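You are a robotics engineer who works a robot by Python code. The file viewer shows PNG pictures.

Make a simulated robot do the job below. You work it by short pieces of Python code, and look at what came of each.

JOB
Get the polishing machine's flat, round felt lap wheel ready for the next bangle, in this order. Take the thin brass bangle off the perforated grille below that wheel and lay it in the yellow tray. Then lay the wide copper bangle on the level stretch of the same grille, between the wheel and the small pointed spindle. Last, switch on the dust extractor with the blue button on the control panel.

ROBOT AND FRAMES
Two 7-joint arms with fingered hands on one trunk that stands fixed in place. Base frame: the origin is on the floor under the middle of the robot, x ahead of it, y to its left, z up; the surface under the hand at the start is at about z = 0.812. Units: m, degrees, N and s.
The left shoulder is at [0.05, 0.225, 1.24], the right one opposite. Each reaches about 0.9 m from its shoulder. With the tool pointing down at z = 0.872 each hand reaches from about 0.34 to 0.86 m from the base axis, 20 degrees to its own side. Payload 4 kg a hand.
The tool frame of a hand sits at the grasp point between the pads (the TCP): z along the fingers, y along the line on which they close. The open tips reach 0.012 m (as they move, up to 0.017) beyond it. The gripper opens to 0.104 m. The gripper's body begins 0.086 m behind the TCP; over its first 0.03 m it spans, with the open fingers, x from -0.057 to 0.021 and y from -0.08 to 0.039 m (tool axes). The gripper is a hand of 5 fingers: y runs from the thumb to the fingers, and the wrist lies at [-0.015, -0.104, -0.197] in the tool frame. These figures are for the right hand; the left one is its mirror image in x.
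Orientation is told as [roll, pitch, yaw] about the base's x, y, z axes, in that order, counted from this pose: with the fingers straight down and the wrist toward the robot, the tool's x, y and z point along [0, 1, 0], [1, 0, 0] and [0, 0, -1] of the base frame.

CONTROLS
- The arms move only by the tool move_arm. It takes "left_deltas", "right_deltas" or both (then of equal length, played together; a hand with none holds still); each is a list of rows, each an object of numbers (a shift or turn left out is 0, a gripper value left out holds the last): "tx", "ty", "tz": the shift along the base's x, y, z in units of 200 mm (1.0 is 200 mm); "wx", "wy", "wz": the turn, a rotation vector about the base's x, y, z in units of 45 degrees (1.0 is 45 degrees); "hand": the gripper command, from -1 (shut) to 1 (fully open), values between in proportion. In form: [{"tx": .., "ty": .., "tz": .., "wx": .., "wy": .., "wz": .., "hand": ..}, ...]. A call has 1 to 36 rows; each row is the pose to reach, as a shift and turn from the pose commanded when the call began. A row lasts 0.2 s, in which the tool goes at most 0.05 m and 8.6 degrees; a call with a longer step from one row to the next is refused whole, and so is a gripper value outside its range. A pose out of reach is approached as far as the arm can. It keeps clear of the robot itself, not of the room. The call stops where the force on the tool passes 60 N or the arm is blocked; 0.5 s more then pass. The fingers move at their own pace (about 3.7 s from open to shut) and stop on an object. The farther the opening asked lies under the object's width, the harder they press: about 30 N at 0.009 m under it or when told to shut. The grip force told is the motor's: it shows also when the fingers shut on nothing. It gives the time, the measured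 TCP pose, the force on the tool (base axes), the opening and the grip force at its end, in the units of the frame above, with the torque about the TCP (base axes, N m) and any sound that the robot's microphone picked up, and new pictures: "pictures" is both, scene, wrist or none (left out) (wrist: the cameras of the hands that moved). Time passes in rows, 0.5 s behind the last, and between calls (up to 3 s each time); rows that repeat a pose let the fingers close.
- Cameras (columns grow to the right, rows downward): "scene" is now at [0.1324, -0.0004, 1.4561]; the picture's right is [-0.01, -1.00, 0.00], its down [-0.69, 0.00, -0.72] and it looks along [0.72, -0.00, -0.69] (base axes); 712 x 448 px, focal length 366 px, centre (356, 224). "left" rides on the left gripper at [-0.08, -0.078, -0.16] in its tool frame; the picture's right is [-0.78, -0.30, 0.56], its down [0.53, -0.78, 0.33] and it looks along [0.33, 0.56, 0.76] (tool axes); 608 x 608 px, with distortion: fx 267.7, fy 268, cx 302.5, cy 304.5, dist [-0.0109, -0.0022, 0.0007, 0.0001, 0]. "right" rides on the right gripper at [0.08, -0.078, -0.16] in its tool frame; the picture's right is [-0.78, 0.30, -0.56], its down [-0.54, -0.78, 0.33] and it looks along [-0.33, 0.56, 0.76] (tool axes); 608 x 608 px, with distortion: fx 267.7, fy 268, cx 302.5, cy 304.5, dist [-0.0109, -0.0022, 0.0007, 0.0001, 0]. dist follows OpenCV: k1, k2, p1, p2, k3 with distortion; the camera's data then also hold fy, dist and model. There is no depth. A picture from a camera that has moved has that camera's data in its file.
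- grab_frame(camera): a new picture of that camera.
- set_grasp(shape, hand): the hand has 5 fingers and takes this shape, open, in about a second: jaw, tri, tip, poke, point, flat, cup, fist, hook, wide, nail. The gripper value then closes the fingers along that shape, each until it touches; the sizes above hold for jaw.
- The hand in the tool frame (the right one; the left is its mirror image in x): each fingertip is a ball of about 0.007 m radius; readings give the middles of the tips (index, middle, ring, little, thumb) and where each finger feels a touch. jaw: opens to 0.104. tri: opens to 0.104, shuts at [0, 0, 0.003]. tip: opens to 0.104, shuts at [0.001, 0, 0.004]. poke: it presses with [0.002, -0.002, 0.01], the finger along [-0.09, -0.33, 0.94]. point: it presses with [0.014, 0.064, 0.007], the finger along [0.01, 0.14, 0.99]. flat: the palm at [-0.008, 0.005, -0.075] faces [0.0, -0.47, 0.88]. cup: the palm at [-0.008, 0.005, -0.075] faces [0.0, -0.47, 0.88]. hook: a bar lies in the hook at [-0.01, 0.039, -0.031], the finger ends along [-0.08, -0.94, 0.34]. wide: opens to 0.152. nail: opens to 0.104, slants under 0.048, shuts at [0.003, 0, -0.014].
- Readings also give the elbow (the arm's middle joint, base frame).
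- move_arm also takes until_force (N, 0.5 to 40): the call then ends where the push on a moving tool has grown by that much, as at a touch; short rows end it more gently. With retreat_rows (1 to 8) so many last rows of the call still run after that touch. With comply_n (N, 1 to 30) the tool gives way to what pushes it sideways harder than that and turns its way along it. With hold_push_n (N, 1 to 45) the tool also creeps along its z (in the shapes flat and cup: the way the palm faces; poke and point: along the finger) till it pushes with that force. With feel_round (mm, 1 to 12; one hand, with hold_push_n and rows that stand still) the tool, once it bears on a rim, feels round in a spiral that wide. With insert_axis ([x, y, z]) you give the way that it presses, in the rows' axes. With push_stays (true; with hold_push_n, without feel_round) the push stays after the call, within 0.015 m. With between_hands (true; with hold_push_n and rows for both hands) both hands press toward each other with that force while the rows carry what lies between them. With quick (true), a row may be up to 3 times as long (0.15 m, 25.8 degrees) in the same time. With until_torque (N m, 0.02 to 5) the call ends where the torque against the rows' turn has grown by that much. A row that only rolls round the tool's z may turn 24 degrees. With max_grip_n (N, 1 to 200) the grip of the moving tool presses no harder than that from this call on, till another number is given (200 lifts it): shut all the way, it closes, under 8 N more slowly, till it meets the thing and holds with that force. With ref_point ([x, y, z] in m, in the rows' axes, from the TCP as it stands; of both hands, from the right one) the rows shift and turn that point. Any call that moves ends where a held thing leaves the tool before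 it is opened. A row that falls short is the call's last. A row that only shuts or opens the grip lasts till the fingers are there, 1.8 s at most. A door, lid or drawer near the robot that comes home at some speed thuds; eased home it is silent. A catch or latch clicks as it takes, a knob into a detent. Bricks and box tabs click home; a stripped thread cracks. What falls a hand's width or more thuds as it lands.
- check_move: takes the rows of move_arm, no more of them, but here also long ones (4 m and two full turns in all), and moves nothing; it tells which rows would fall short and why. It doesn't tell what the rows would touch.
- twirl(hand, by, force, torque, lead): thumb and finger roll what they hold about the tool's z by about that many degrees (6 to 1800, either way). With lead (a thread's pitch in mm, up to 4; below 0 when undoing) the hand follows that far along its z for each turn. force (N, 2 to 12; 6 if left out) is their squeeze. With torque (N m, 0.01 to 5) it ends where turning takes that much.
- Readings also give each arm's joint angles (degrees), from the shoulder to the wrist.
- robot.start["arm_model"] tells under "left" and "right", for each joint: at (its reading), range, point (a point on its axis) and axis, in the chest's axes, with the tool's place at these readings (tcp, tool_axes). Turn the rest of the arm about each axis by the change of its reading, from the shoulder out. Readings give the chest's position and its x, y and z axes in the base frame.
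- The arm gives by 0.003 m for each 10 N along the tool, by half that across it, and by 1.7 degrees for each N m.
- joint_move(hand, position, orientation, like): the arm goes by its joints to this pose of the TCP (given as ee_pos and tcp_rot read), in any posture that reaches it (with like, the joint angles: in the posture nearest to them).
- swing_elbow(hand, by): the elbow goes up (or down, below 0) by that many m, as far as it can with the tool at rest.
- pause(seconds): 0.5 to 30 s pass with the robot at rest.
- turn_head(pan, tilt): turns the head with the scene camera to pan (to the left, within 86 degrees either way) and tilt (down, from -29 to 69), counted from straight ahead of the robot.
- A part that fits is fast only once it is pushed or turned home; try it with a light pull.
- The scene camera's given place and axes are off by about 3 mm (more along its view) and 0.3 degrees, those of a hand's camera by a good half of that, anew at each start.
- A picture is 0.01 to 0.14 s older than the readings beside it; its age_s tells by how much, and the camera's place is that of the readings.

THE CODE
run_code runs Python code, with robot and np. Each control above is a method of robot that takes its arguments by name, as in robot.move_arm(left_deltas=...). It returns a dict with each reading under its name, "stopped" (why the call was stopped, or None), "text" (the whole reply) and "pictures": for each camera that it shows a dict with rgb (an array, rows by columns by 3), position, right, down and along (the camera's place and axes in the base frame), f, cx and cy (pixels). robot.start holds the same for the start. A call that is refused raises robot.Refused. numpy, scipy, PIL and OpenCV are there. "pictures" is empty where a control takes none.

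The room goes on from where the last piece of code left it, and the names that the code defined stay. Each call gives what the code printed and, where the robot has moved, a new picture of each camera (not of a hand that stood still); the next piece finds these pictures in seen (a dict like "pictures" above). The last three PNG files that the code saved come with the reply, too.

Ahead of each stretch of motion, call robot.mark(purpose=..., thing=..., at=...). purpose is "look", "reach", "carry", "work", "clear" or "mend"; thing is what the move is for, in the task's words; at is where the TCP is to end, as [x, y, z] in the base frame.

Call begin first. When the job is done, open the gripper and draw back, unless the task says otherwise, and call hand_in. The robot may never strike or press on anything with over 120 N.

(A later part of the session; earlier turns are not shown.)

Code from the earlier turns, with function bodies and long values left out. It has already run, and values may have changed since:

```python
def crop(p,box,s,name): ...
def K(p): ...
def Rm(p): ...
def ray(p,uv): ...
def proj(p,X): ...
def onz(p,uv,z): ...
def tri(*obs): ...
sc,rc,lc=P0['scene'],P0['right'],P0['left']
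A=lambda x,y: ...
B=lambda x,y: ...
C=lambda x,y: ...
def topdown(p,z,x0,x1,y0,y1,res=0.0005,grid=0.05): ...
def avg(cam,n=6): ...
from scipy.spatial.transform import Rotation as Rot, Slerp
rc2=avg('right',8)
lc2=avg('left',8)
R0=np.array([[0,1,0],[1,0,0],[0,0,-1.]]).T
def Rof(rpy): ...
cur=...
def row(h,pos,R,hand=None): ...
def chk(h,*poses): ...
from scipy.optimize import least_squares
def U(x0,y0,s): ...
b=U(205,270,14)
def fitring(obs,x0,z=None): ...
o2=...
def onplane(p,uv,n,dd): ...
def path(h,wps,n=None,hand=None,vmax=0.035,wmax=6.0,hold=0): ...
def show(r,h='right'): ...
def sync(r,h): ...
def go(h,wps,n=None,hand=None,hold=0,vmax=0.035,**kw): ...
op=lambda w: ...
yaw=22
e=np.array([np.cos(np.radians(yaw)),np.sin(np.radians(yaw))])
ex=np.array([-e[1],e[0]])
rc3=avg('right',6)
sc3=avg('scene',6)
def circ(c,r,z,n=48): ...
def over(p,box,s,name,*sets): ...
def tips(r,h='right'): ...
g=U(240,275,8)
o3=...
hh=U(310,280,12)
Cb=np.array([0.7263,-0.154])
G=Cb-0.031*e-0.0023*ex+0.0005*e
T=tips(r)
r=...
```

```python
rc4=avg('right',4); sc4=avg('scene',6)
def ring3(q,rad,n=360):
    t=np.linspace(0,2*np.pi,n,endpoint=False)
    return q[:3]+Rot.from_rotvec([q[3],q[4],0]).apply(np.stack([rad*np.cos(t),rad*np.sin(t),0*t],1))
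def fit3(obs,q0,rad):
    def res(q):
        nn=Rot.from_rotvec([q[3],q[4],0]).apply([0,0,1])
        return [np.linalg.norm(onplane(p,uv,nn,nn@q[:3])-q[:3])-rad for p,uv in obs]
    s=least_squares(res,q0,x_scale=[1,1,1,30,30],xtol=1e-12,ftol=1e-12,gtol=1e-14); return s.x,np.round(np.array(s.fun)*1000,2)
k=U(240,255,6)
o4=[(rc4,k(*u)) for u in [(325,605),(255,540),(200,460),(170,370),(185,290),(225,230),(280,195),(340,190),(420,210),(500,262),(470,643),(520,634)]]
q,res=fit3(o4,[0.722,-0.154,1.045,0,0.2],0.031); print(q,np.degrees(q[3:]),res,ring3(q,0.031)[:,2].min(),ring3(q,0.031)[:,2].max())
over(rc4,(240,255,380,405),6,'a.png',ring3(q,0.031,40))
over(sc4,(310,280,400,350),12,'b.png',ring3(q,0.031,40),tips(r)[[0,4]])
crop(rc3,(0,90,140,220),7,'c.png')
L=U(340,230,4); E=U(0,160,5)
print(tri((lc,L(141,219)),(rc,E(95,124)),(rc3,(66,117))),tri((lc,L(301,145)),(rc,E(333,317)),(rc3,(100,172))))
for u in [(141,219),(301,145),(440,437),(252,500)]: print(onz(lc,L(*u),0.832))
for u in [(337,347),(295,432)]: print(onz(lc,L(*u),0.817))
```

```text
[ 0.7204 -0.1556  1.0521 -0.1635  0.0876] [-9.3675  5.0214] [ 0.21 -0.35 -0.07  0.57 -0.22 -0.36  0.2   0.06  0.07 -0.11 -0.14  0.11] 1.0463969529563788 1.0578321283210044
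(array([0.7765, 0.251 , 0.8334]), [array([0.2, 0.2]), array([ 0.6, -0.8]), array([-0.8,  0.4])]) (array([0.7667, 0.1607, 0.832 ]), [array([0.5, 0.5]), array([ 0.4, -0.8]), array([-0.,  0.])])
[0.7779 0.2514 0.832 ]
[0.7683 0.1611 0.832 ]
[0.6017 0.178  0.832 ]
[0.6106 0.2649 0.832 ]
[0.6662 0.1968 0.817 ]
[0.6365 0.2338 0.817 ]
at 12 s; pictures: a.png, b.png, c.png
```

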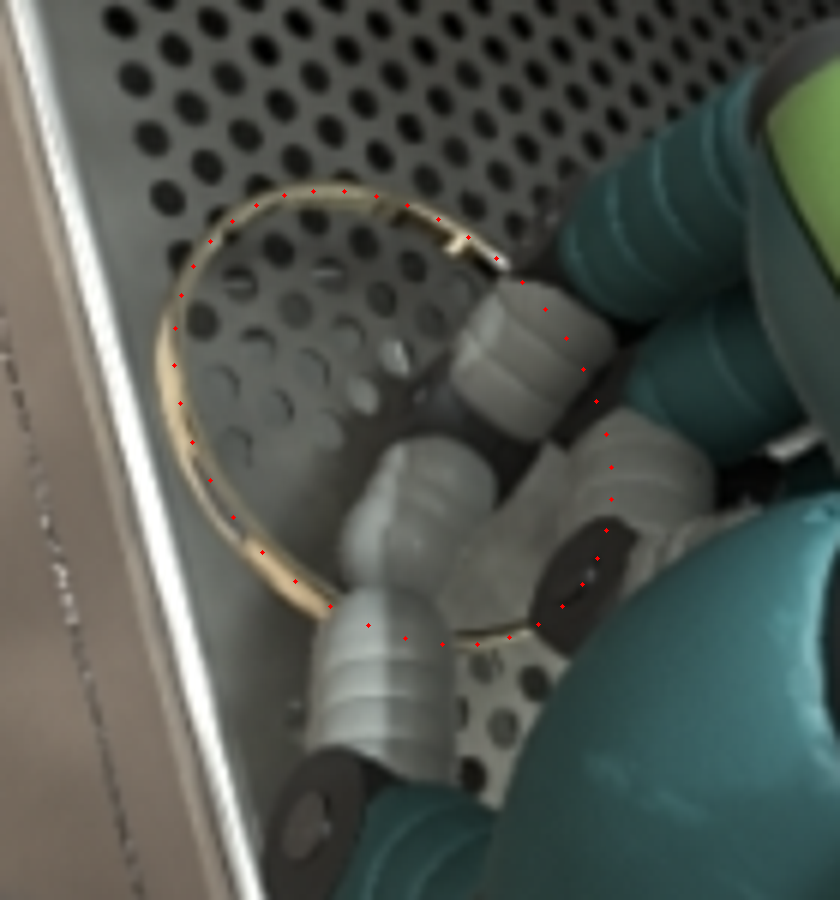

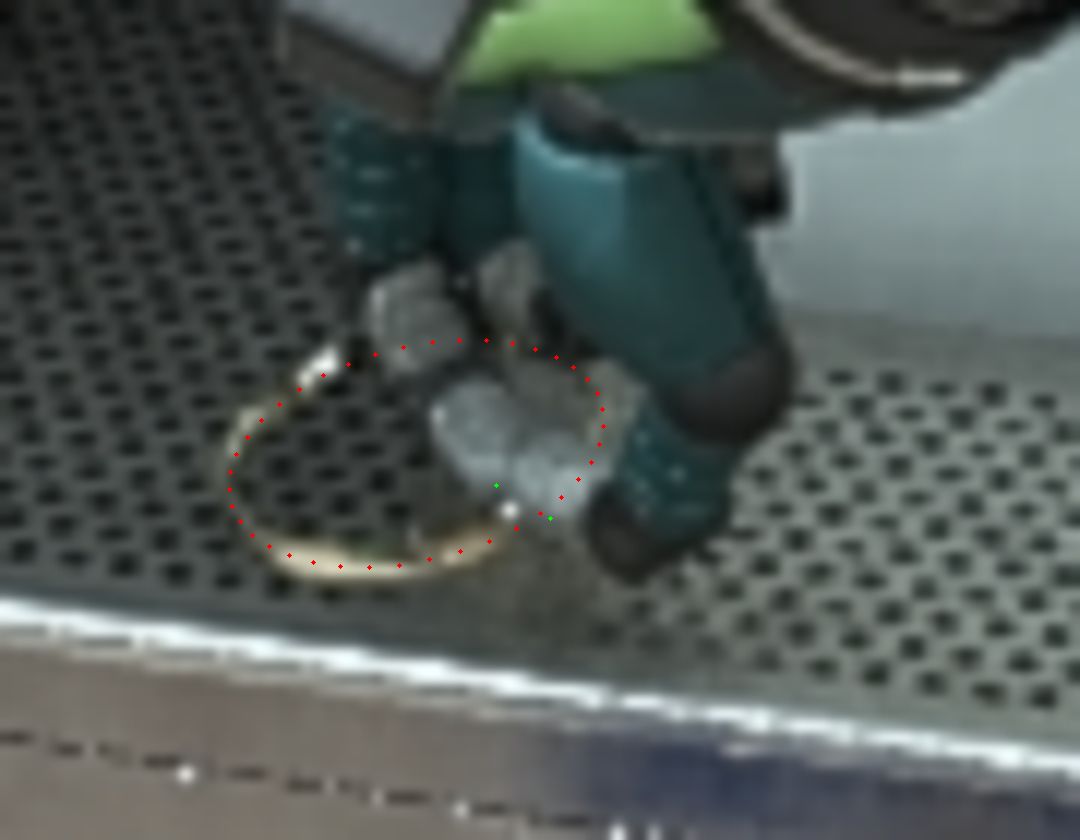

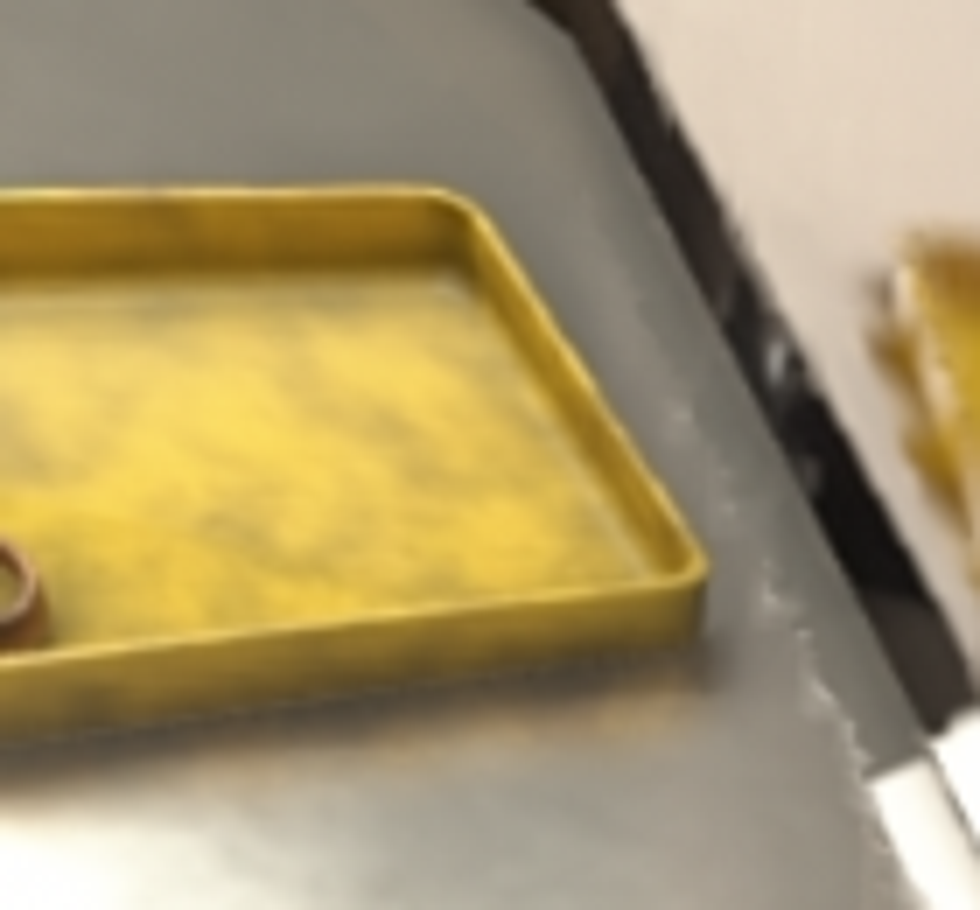

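```python
Rt=Rof(r['right_tcp_rot']).as_matrix()@R0; pt=np.array(r['right_ee_pos'])
ringT=(ring3(q,0.031,36)-pt)@Rt; cT=ringT.mean(0); print('ring centre tool',cT)
for nm,u,v in [('knuckle',(312,818),(635,530)),('thumb tip',(385,650),(555,475)),('index tip',(410,530),(478,432)),('idx mid',(530,360),(420,315))]:
    X,er=tri((rc4,k(*u)),(sc4,np.array(hh(*v))+[0,1.2])); print(nm,(X-pt)@Rt,er)
sh=np.array([0.0506,-0.2255,1.2392]); wT=np.array([-0.015,-0.104,-0.197])
for rpy in [(0,-10,33),(7,-12,25),(10,-12,20),(12,-14,15),(15,-14,10),(18,-15,5),(20,-15,0)]:
    R=Rof(rpy).as_matrix()@R0
    rg=ringT@R.T; p=np.array([0.728,0.215,0])-rg.mean(0); p[2]=0.818-rg[:,2].min()
    print(rpy,p,'reach',round(np.linalg.norm(p+R@wT-sh),4),'ring dz',round(np.ptp(rg[:,2]),4),'knuckle',p+R@[0.002,-0.035,-0.028],'tip',p+R@[0.0026,-0.009,-0.0145])
R=Rof((0,-10,33)).as_matrix()@R0; print(np.linalg.norm(np.array([0.70,0.195,0.815])+R@wT-sh)-0.008)
```

```text
ring centre tool [ 0.0043  0.0248 -0.0082]
knuckle [ 0.0047 -0.0312 -0.0229] [array([2. , 1.7]), array([-0.7,  0.4])]
thumb tip [ 0.0032 -0.0111 -0.0211] [array([0.2, 0.2]), array([-0.1,  0. ])]
index tip [ 0.0079  0.001  -0.0245] [array([-1. , -1.1]), array([ 0.5, -0.2])]
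idx mid [ 0.0042  0.0226 -0.0326] [array([-0.4, -0.6]), array([ 0.3, -0. ])]
(0, -10, 33) [0.7111 0.1988 0.8095] reach 0.6965 ring dz 0.0077 knuckle [0.677  0.1791 0.831 ] tip [0.7001 0.1948 0.8222]
(7, -12, 25) [0.709  0.2025 0.8064] reach 0.6923 ring dz 0.0042 knuckle [0.6733 0.1843 0.8266] tip [0.698  0.1982 0.819 ]
(10, -12, 20) [0.7079 0.2047 0.8068] reach 0.6904 ring dz 0.0052 knuckle [0.6713 0.1882 0.8268] tip [0.6967 0.2006 0.8194]
(12, -14, 15) [0.7075 0.2069 0.8074] reach 0.6863 ring dz 0.0082 knuckle [0.6692 0.1926 0.826 ] tip [0.6957 0.2032 0.8196]
(15, -14, 10) [0.7068 0.2092 0.8085] reach 0.6848 ring dz 0.0105 knuckle [0.6677 0.1969 0.8267] tip [0.6949 0.2058 0.8205]
(18, -15, 5) [0.7066 0.2115 0.8096] reach 0.6827 ring dz 0.0137 knuckle [0.6665 0.2012 0.8268] tip [0.6944 0.2084 0.8213]
(20, -15, 0) [0.7064 0.2137 0.8104] reach 0.6828 ring dz 0.0154 knuckle [0.6656 0.206  0.8274] tip [0.694  0.2112 0.8221]
0.6758761059042121
at 12 s; pictures: none, as the robot has not moved
```

```python
sph=[((0.003,-0.032,-0.021),0.009),((0.003,-0.02,-0.018),0.008),((0.0026,-0.009,-0.0145),0.007),((0.004,0.003,-0.0137),0.007),((0.005,0.02,-0.022),0.008),
     ((-0.011,0.005,-0.036),0.009),((-0.027,0.003,-0.042),0.009),((-0.042,0.003,-0.05),0.009),((-0.012,0.028,-0.04),0.009),((-0.03,0.026,-0.045),0.009)]
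t_=np.linspace(0,1,80)[:,None]
cs=np.array([[0.7779,0.2514,0.833],[0.7683,0.1611,0.833],[0.6017,0.178,0.833],[0.6106,0.2649,0.833]])
rim=np.vstack([cs[i]*(1-t_)+cs[(i+1)%4]*t_ for i in range(4)])
obst=np.vstack([rim,circ([0.6662,0.1968],0.012,0.822),circ([0.6365,0.2338],0.012,0.819)])
SC=np.array([s[0] for s in sph]); SR=np.array([s[1] for s in sph])
best=[]
for cx,cy in [(0.716,0.216),(0.722,0.216),(0.73,0.214)]:
  for ro in range(0,24,3):
    for pi in range(-28,-8,2):
      for ya in range(-15,40,5):
        R=Rof((ro,pi,ya)).as_matrix()@R0
        rg=ringT@R.T; p=np.array([cx,cy,0])-rg.mean(0); p[2]=0.818-rg[:,2].min()
        if np.linalg.norm(p+R@wT-sh)>0.68: continue
        while True:
            W=p+SC@R.T
            if (np.linalg.norm(W[:,None]-obst,axis=2).min(1)-SR).min()>0.003 and (W[:,2]-SR).min()>0.8155: break
            p[2]+=0.001
        if np.linalg.norm(p+R@wT-sh)<0.673: best.append((round(p[2]+rg[:,2].mean()-0.818,4),(ro,pi,ya),p.copy(),(cx,cy)))
best.sort(key=lambda x:x[0])
for x in best[:12]: print(x)
```

```text
(np.float64(0.0156), (21, -12, 10), array([0.6942, 0.211 , 0.8195]), (0.716, 0.216))
(np.float64(0.0161), (12, -14, 15), array([0.6955, 0.2079, 0.8194]), (0.716, 0.216))
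(np.float64(0.0162), (15, -14, 15), array([0.6954, 0.2083, 0.8195]), (0.716, 0.216))
(np.float64(0.0162), (18, -12, 10), array([0.6943, 0.2106, 0.8201]), (0.716, 0.216))
(np.float64(0.0166), (18, -14, 15), array([0.6953, 0.2088, 0.8197]), (0.716, 0.216))
(np.float64(0.0166), (21, -12, 0), array([0.6937, 0.2149, 0.8205]), (0.716, 0.216))
(np.float64(0.0166), (21, -12, 5), array([0.6938, 0.2129, 0.8205]), (0.716, 0.216))
(np.float64(0.017), (21, -14, 15), array([0.6952, 0.2093, 0.82  ]), (0.716, 0.216))
(np.float64(0.0172), (18, -12, 5), array([0.6939, 0.2125, 0.8211]), (0.716, 0.216))
(np.float64(0.0174), (21, -16, -5), array([0.6947, 0.2167, 0.8197]), (0.716, 0.216))
(np.float64(0.0176), (18, -14, 10), array([0.6948, 0.2106, 0.8207]), (0.716, 0.216))
(np.float64(0.0177), (3, -16, 20), array([0.6971, 0.205 , 0.8208]), (0.716, 0.216))
at 12 s; pictures: none, as the robot has not moved
```

```python
rp=[11,-15,14]
wps=[([0.655,-0.125,1.052],[0,-2,22]),([0.645,0.03,0.975],[5,-8,19]),([0.68,0.175,0.885],[10,-14,15]),([0.6955,0.2085,0.845],rp)]
rows,end=path('right',wps,n=20)
print(robot.check_move(right_deltas=rows+[row('right',[0.6955,0.2085,0.813],Rof(rp))])['text'])
ck=robot.check_move(right_deltas=rows)['text']
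if ck.startswith('every'):
    robot.mark(purpose="carry",thing="thin brass bangle",at=[0.6955,0.2085,0.816])
    robot.turn_head(pan=3,tilt=42)
    r=go('right',wps,n=20,pictures='both')
    rc5=avg('right',4); sc5=avg('scene',4); lc5=avg('left',4)
    Rt=Rof(r['right_tcp_rot']).as_matrix()@R0; pt=np.array(r['right_ee_pos'])
    over(rc5,(170,200,420,470),4,'a.png',pt+ringT@Rt.T,obst[::4])
    over(lc5,(355,245,495,375),7,'b.png',pt+ringT@Rt.T,obst[::4],pt+SC@Rt.T)
```

```text
every row is in reach
right fingertips at the last pose, as now bent (base frame): [[0.695, 0.21, 0.825], [0.684, 0.185, 0.863], [0.685, 0.168, 0.866], [0.687, 0.155, 0.868], [0.683, 0.205, 0.823]]
stopped: None
clock: 17.8
right_ee_pos: [0.6945, 0.2077, 0.8431]
right_tcp_rot: [10.9, -14.7, 14.4]
right_wrist_force: [0.3, -0.4, 0.2]
right_moment: [0.01, 0.0, -0.01]
right_opening: 0.0
right_grip_force: 5.1
right_shape: nail
right_fingertips: [[0.0049, 0.0026, -0.014], [-0.0091, -0.0035, -0.0565], [-0.025, -0.0049, -0.0643], [-0.0371, -0.0057, -0.0695], [0.0031, -0.0086, -0.0151]]
right_touch: [[0.0011, -0.0014, -0.0099], -, -, -, [0.0008, -0.0042, -0.009]]
right_joint angles: [60.8, -15.9, -76.7, 33.1, 20.5, -32.9, 60.1]
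right_elbow: [0.3424, -0.1113, 1.0837]
right joints allow a turn about the tool's z of: [10.0, -20.0]
at 18 s; pictures: scene, right, a.png, b.png
```

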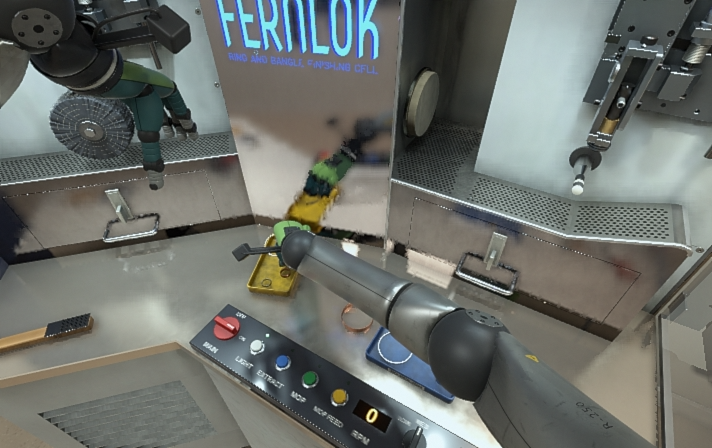

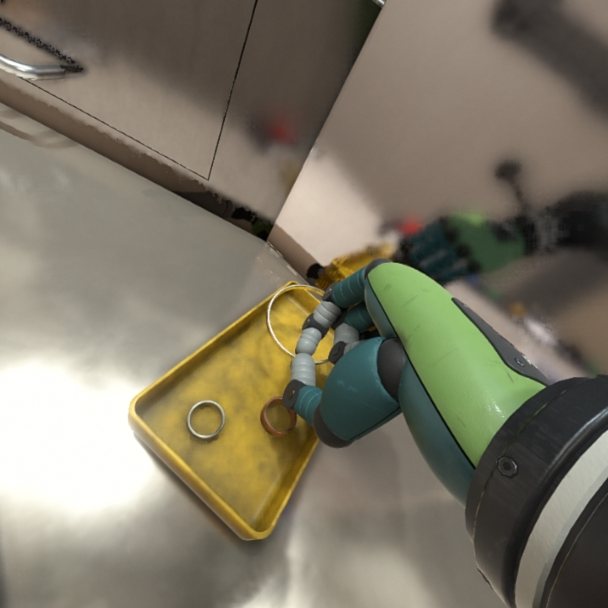

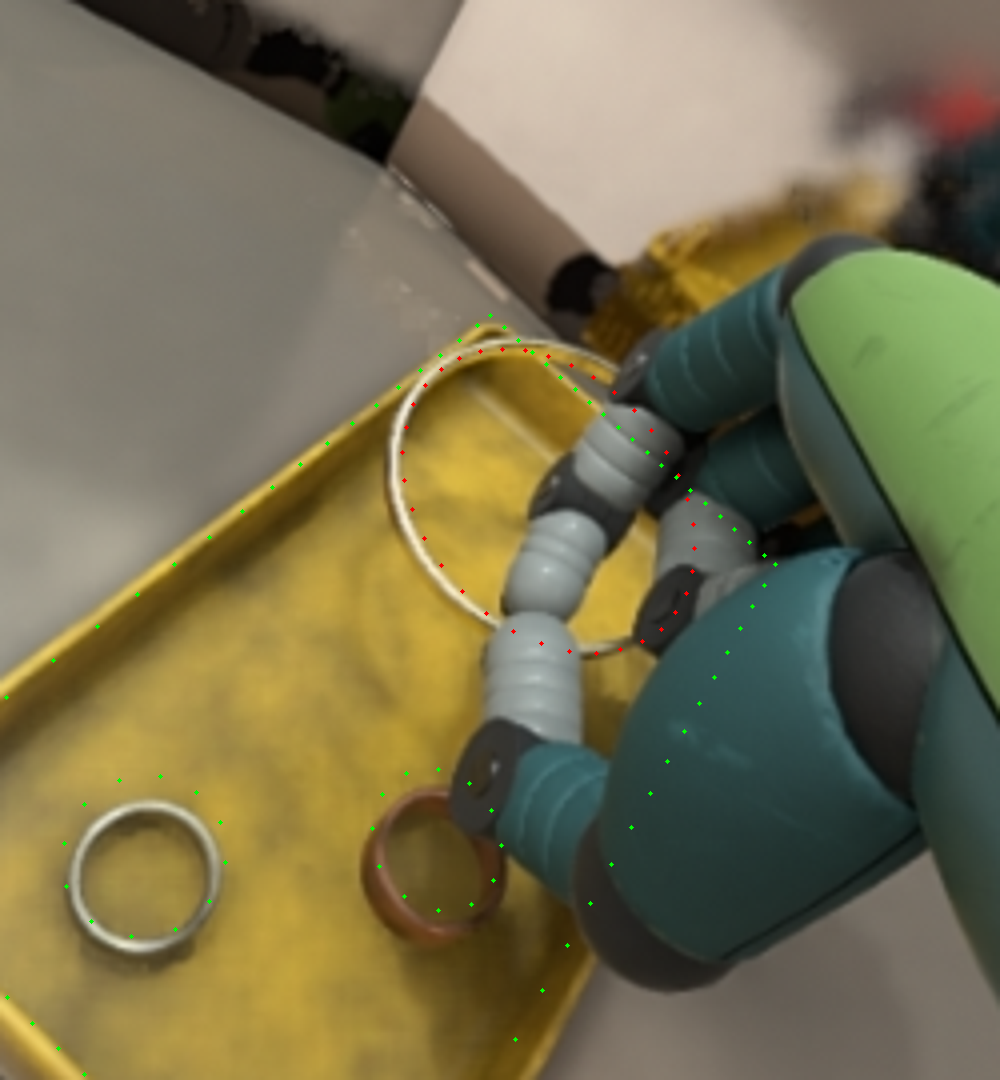

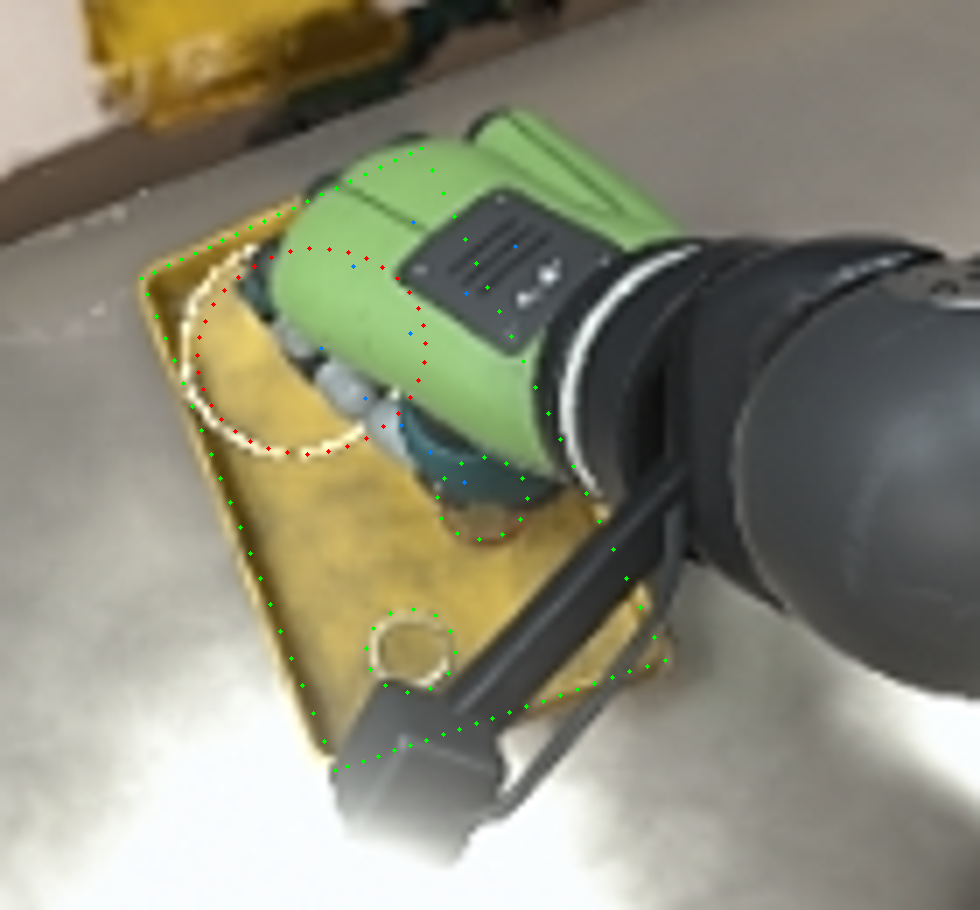

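```python
r=go('right',[([0.6965,0.2085,0.8175],[11,-14,14])],n=7,until_force=1.8,pictures='wrist')
crop(r['pictures']['right'],(170,200,420,470),3,'a.png')
robot.mark(purpose="clear",thing="thin brass bangle",at=[0.675,0.195,0.875])
r=robot.move_arm(right_deltas=[{'hand':op(0.014)}]*2,pictures='wrist'); show(r)
crop(r['pictures']['right'],(170,200,420,470),3,'b.png')
```

```text
stopped: stopped in row 7 (right hand): the force on the tool changed by as much as was asked; the commanded pose now lies on the row's line, as far along as the tool got
clock: 20.5
right_ee_pos: [0.6969, 0.2091, 0.8196]
right_tcp_rot: [10.8, -14.2, 14.3]
right_wrist_force: [-0.2, 0.1, 0.8]
right_moment: [-0.03, 0.03, 0.0]
right_opening: 0.0
right_grip_force: 4.7
right_shape: nail
right_fingertips: [[0.0049, 0.0026, -0.014], [-0.0091, -0.0035, -0.0565], [-0.025, -0.0049, -0.0643], [-0.0371, -0.0057, -0.0695], [0.0031, -0.0086, -0.0151]]
right_touch: [[0.0008, -0.0022, -0.0092], -, -, -, [-0.0006, -0.0081, -0.0088]]
right_joint angles: [65.0, -19.7, -98.1, 23.4, 36.2, -24.9, 67.4]
right_elbow: [0.3402, -0.0908, 1.1037]
right joints allow a turn about the tool's z of: [0.0, -10.0]
stopped in row 7 (right hand): the force on the tool changed by as much as was asked; the commanded pose now lies on the row's line, as far along as the tool got
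stopped: None
clock: 22.2
right_ee_pos: [0.6955, 0.2099, 0.8222]
right_tcp_rot: [11.0, -14.0, 14.2]
right_wrist_force: [0.6, 0.4, 5.1]
right_mean force: [0.58, 0.39, 2.63]
right_moment: [-0.06, 0.15, -0.02]
right_opening: 0.0199
right_grip_force: 0.0
right_shape: nail
right_fingertips: [[0.003, 0.0138, -0.0143], [-0.0084, -0.0041, -0.0467], [-0.0235, -0.0068, -0.056], [-0.0373, -0.0083, -0.0613], [0.0027, -0.0188, -0.0149]]
right_touch: [-, -, -, -, [0.0013, -0.0287, -0.0101]]
right_joint angles: [65.2, -19.6, -97.9, 23.7, 36.8, -25.3, 67.0]
right_elbow: [0.34, -0.0894, 1.1014]
right joints allow a turn about the tool's z of: [0.0, -10.0]
at 22 s; pictures: scene, right, a.png, b.png
```

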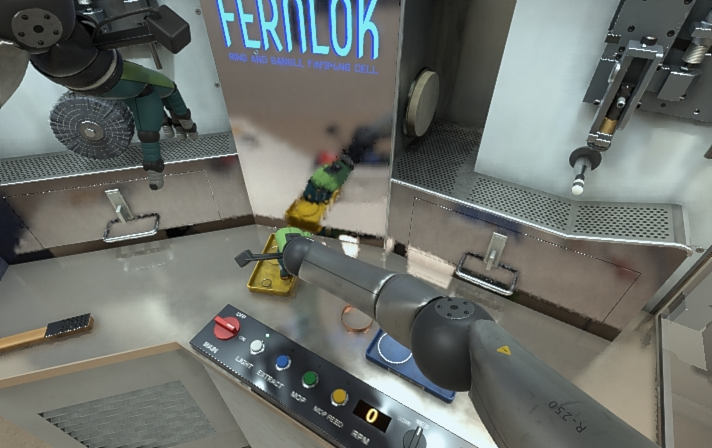

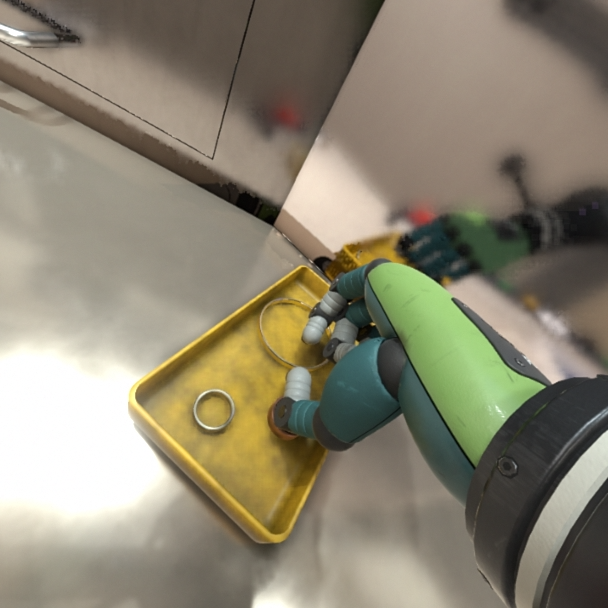

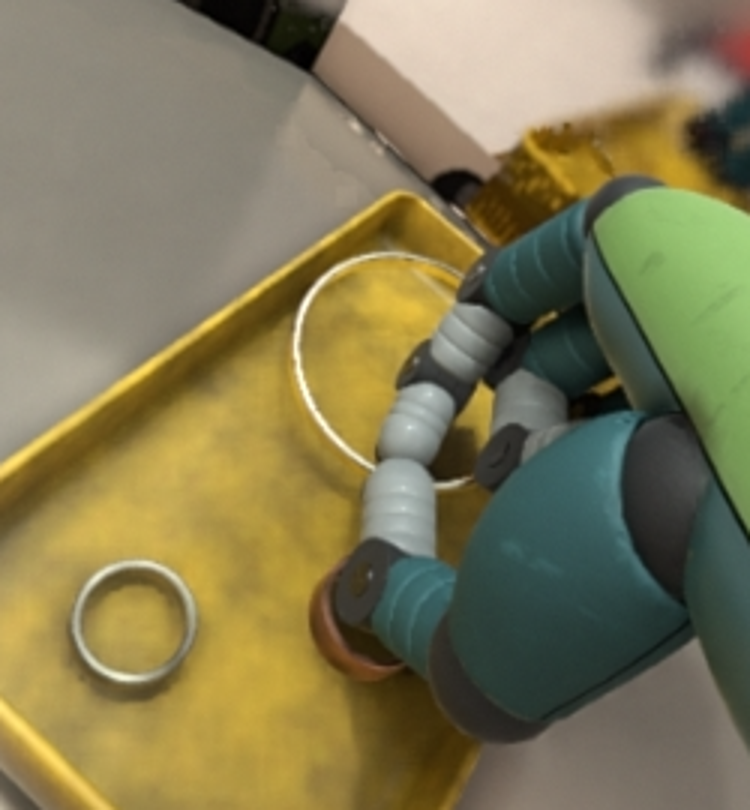

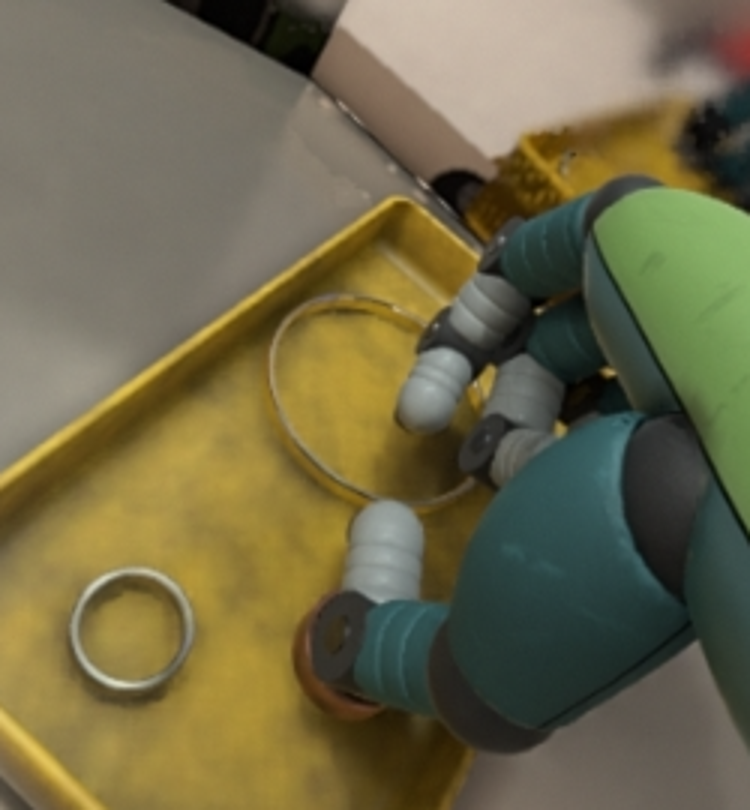

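```python
m=U(0,335,14); l=U(525,292,14)
oc=[(rc2,m(*u)) for u in [(120,480),(190,300),(380,175),(600,130),(800,178),(932,360),(880,550),(700,690),(450,745),(250,695),(150,600)]]
ol=[(lc2,l(*u)) for u in [(120,420),(180,275),(320,165),(500,138),(700,180),(860,305),(905,450),(760,672),(550,718),(300,660),(160,540)]]
qc,res=fitring(oc+ol,[0.56,0.026,0.032,0.82]); print(qc,res)
yaw=-5
e=np.array([np.cos(np.radians(yaw)),np.sin(np.radians(yaw))]); ex=np.array([-e[1],e[0]])
G=qc[:2]-qc[2]*e-0.0028*ex+0.002*e
wps=[([0.69,0.205,0.86],[10,-13,13]),([0.62,0.125,0.885],[5,-6,5]),([G[0],G[1],0.845],[0,0,yaw])]
rows,end=path('right',wps,n=14)
ck=robot.check_move(right_deltas=rows+[row('right',[G[0],G[1],0.80],Rof([0,0,yaw]))])['text']; print(ck)
if ck.startswith('every'):
    robot.mark(purpose="reach",thing="wide copper bangle",at=[G[0],G[1],0.805])
    r=go('right',wps,n=14)
    rc6=avg('right',4); lc6=avg('left',4)
    over(rc6,(220,260,380,420),6,'a.png',circ(qc,qc[2],qc[3]),tips(r)[[0,4]])
    crop(lc6,(355,245,495,375),6,'b.png')
```

```text
[0.5576 0.028  0.0328 0.8223] [ 0.2 -0.  -1.5 -1.9 -2.1 -1.5  0.2  1.   1.4  1.2  0.8  1.1  0.5  2.1
  1.8  1.1 -0.7 -2.3 -1.7 -1.   0.2  0.9]
every row is in reach
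right fingertips at the last pose, as now bent (base frame): [[0.54, 0.029, 0.813], [0.521, 0.019, 0.846], [0.517, 0.004, 0.855], [0.515, -0.009, 0.861], [0.507, 0.032, 0.814]]
stopped: None
clock: 25.3
right_ee_pos: [0.5248, 0.0283, 0.8451]
right_tcp_rot: [0.4, 0.1, -5.0]
right_wrist_force: [0.0, 0.1, 0.1]
right_moment: [-0.02, -0.03, 0.0]
right_opening: 0.0156
right_grip_force: 0.1
right_shape: nail
right_fingertips: [[0.003, 0.0138, -0.0143], [-0.0084, -0.0041, -0.0467], [-0.0237, -0.0081, -0.0547], [-0.0373, -0.0083, -0.0613], [0.0036, -0.0151, -0.0145]]
right_joint angles: [66.5, 15.5, -95.6, 95.6, 28.6, -81.3, 94.1]
right_elbow: [0.3628, -0.2982, 1.1004]
right joints allow a turn about the tool's z of: [110.0, -70.0]
at 25 s; pictures: scene, right, a.png, b.png
```

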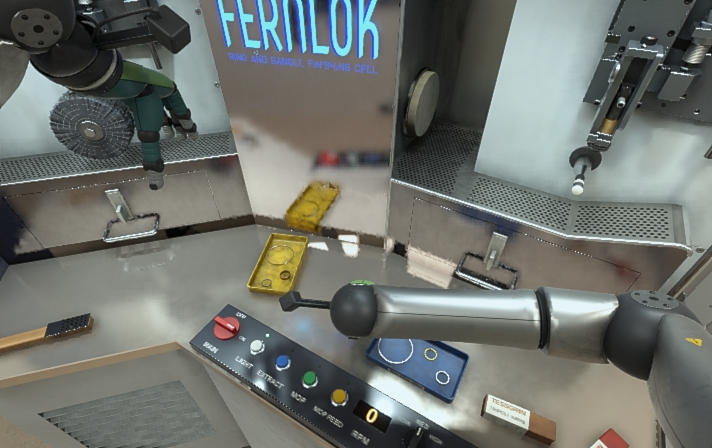

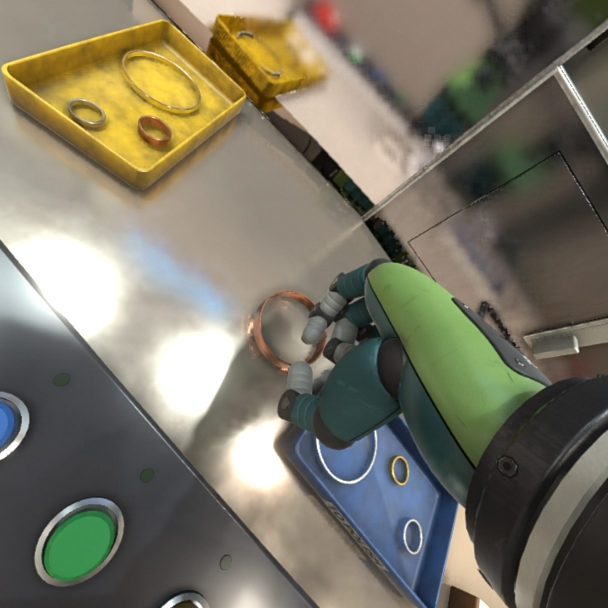

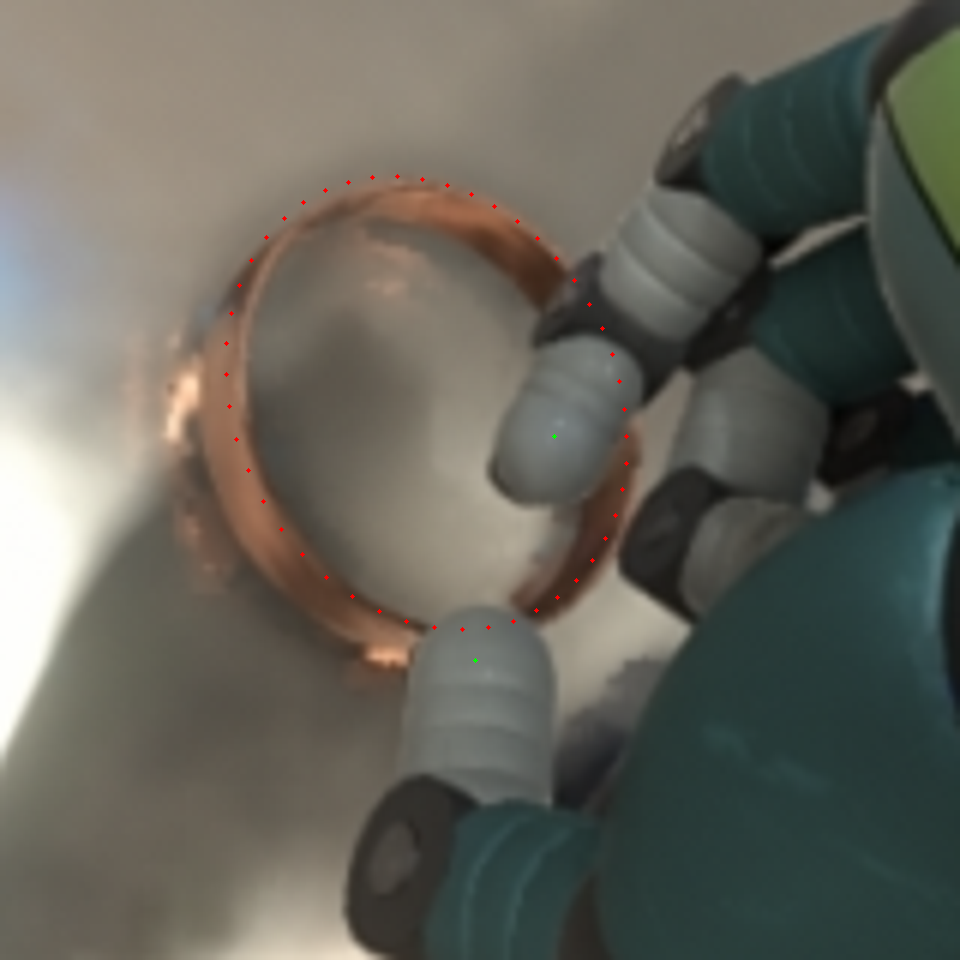

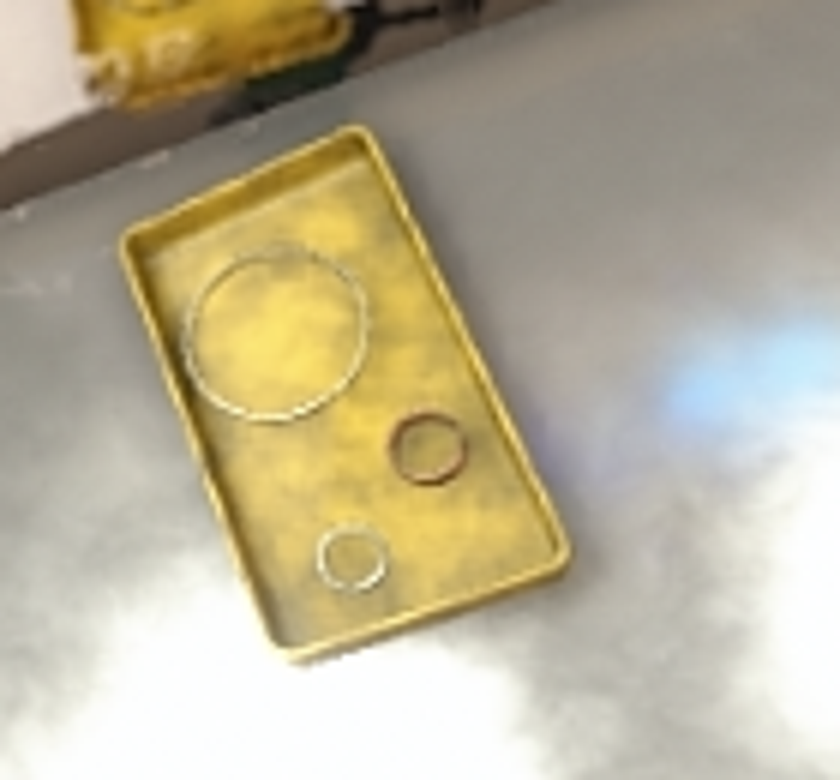

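```python
w=U(220,260,6)
o6=[(rc6,w(*u)) for u in [(243,360),(258,280),(295,225),(350,193),(410,184),(480,198),(550,250),(636,450),(620,540),(570,600),(410,622),(340,585),(285,520),(255,450)]]
qc,res=fitring(oc+o6,[0.56,0.026,0.032,0.82]); print(qc,res)
ob=[(rc6,w(*u)) for u in [(203,390),(225,510),(290,608),(360,648),(400,222),(480,255),(535,305),(580,530)]]
print(fitring(ob,[0.56,0.026,0.032],z=0.812))
G=qc[:2]-qc[2]*e-0.0033*ex+0.0015*e; print(G)
robot.mark(purpose="reach",thing="wide copper bangle",at=[G[0],G[1],0.804])
r=go('right',[([G[0],G[1],0.825],[0,0,yaw]),([G[0],G[1],0.800],[0,0,yaw])],n=12,until_force=2.2,pictures='wrist')
over(r['pictures']['right'],(220,250,380,410),6,'a.png',circ(qc,qc[2],qc[3]),tips(r)[[0,4]])
```

```text
[0.556  0.027  0.0323 0.825 ] [-0.2  0.4 -0.2 -0.1 -0.2 -0.3  0.4  0.3  0.3  0.1 -0.1 -0.3  0.2  0.4
  0.1  0.1  0.4 -0.4 -0.3  0.2 -0.3 -0.3  0.1 -0.1 -0.4]
(array([0.5558, 0.0263, 0.0327]), array([-0.3, -0.3,  0.5,  0.3, -0.1,  0.1,  0.4, -0.6]))
[0.525  0.0264]
stopped: stopped in row 11 (right hand): the force on the tool changed by as much as was asked; the commanded pose now lies on the row's line, as far along as the tool got
clock: 28.1
right_ee_pos: [0.5238, 0.0265, 0.8048]
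right_tcp_rot: [0.3, 0.2, -4.9]
right_wrist_force: [0.2, -0.8, 0.3]
right_moment: [0.03, 0.01, 0.04]
right_opening: 0.0142
right_grip_force: 0.1
right_shape: nail
right_fingertips: [[0.003, 0.0138, -0.0143], [-0.0084, -0.0041, -0.0467], [-0.0237, -0.0081, -0.0547], [-0.0373, -0.0083, -0.0613], [0.0034, -0.0141, -0.0151]]
right_joint angles: [63.6, 14.7, -97.9, 91.7, 25.5, -77.5, 95.3]
right_elbow: [0.3569, -0.2955, 1.0875]
right joints allow a turn about the tool's z of: [120.0, -70.0]
stopped in row 11 (right hand): the force on the tool changed by as much as was asked; the commanded pose now lies on the row's line, as far along as the tool got
at 28 s; pictures: scene, right, a.png
```

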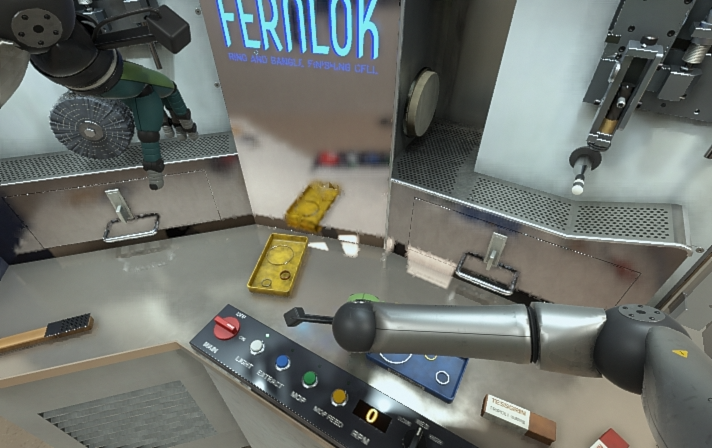

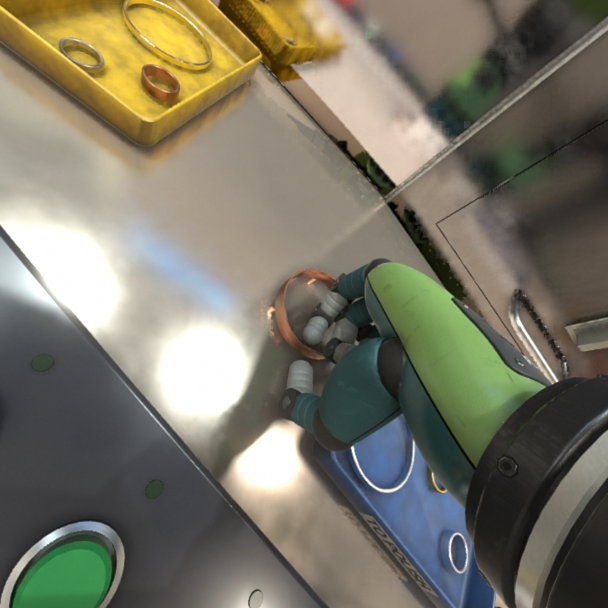

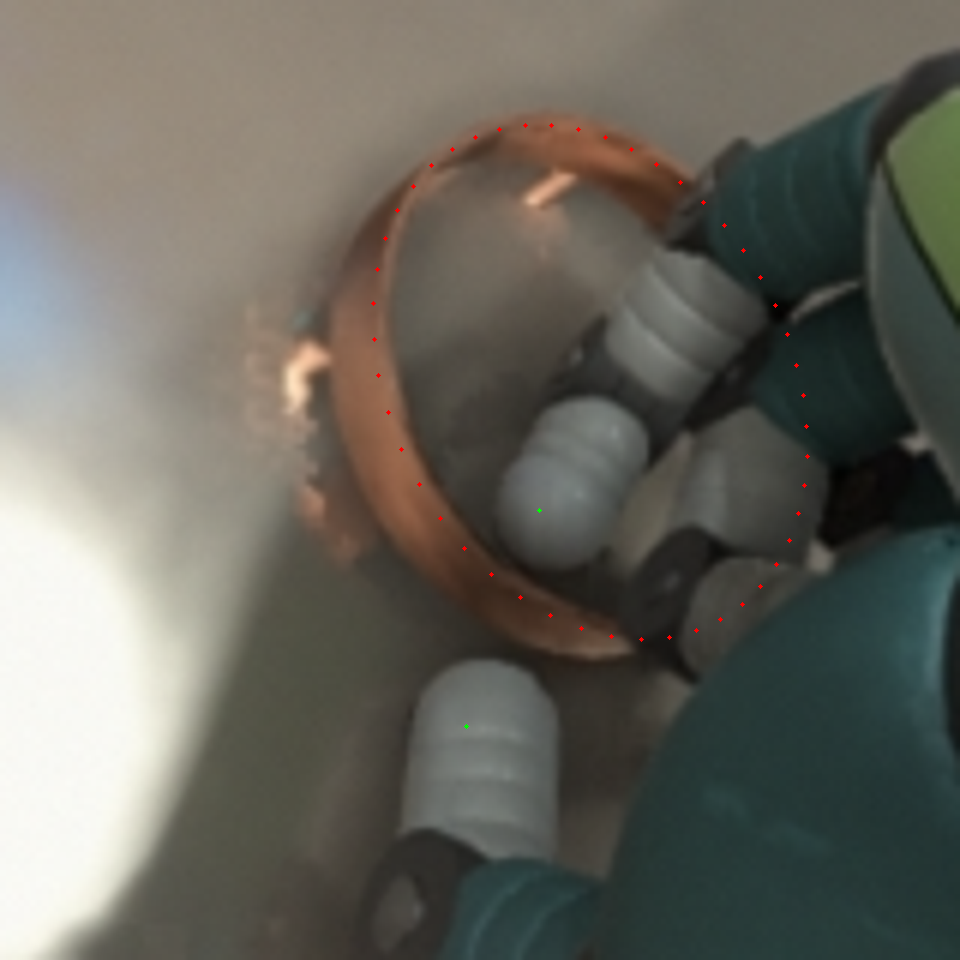

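```python
r=robot.move_arm(right_deltas=[{'hand':-1}]*2,max_grip_n=7.5,pictures='wrist'); show(r)
crop(r['pictures']['right'],(220,250,380,410),5,'a.png')
if r['right_grip_force']>4:
    p=cur['right'][0]+[0,0,0.035]
    robot.mark(purpose="carry",thing="wide copper bangle",at=list(p))
    r=go('right',[(p,[0,0,yaw])],n=6,pictures='wrist')
    rc7=avg('right',4); lc7=avg('left',4)
    crop(rc7,(220,250,380,410),6,'b.png')
    crop(lc7,(480,260,608,400),6,'c.png')
```

```text
stopped: None
clock: 30.0
right_ee_pos: [0.5236, 0.0265, 0.8048]
right_tcp_rot: [0.3, 0.2, -4.9]
right_wrist_force: [0.4, -0.8, 0.2]
right_mean force: [0.11, 0.08, 0.81]
right_moment: [-0.01, 0.0, 0.05]
right_opening: 0.0
right_grip_force: 7.4
right_shape: nail
right_fingertips: [[0.0046, 0.0049, -0.0145], [-0.0084, -0.0039, -0.0535], [-0.0252, -0.007, -0.0612], [-0.0364, -0.0075, -0.0674], [0.0039, -0.0084, -0.0145]]
right_touch: [[0.0018, -0.0012, -0.0096], -, -, -, [0.0041, -0.0027, -0.0154]]
right_joint angles: [63.5, 14.7, -97.9, 91.7, 25.4, -77.5, 95.3]
right_elbow: [0.3569, -0.2955, 1.0875]
right joints allow a turn about the tool's z of: [120.0, -70.0]
stopped: None
clock: 31.6
right_ee_pos: [0.524, 0.0262, 0.8403]
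right_tcp_rot: [0.3, 0.3, -4.9]
right_wrist_force: [-0.7, -0.5, -0.4]
right_moment: [0.0, 0.02, 0.0]
right_opening: 0.0
right_grip_force: 3.0
right_shape: nail
right_fingertips: [[0.0046, 0.0049, -0.0145], [-0.008, -0.0033, -0.0545], [-0.025, -0.0058, -0.0623], [-0.0361, -0.0059, -0.0673], [0.0021, -0.0084, -0.0142]]
right_touch: [[0.0041, 0.0, -0.0149], -, -, -, [0.0038, -0.0029, -0.0115]]
right_joint angles: [65.8, 15.9, -95.4, 95.7, 28.0, -81.2, 93.9]
right_elbow: [0.3644, -0.3016, 1.0952]
right joints allow a turn about the tool's z of: [110.0, -70.0]
at 32 s; pictures: scene, right, a.png, b.png, c.png
```

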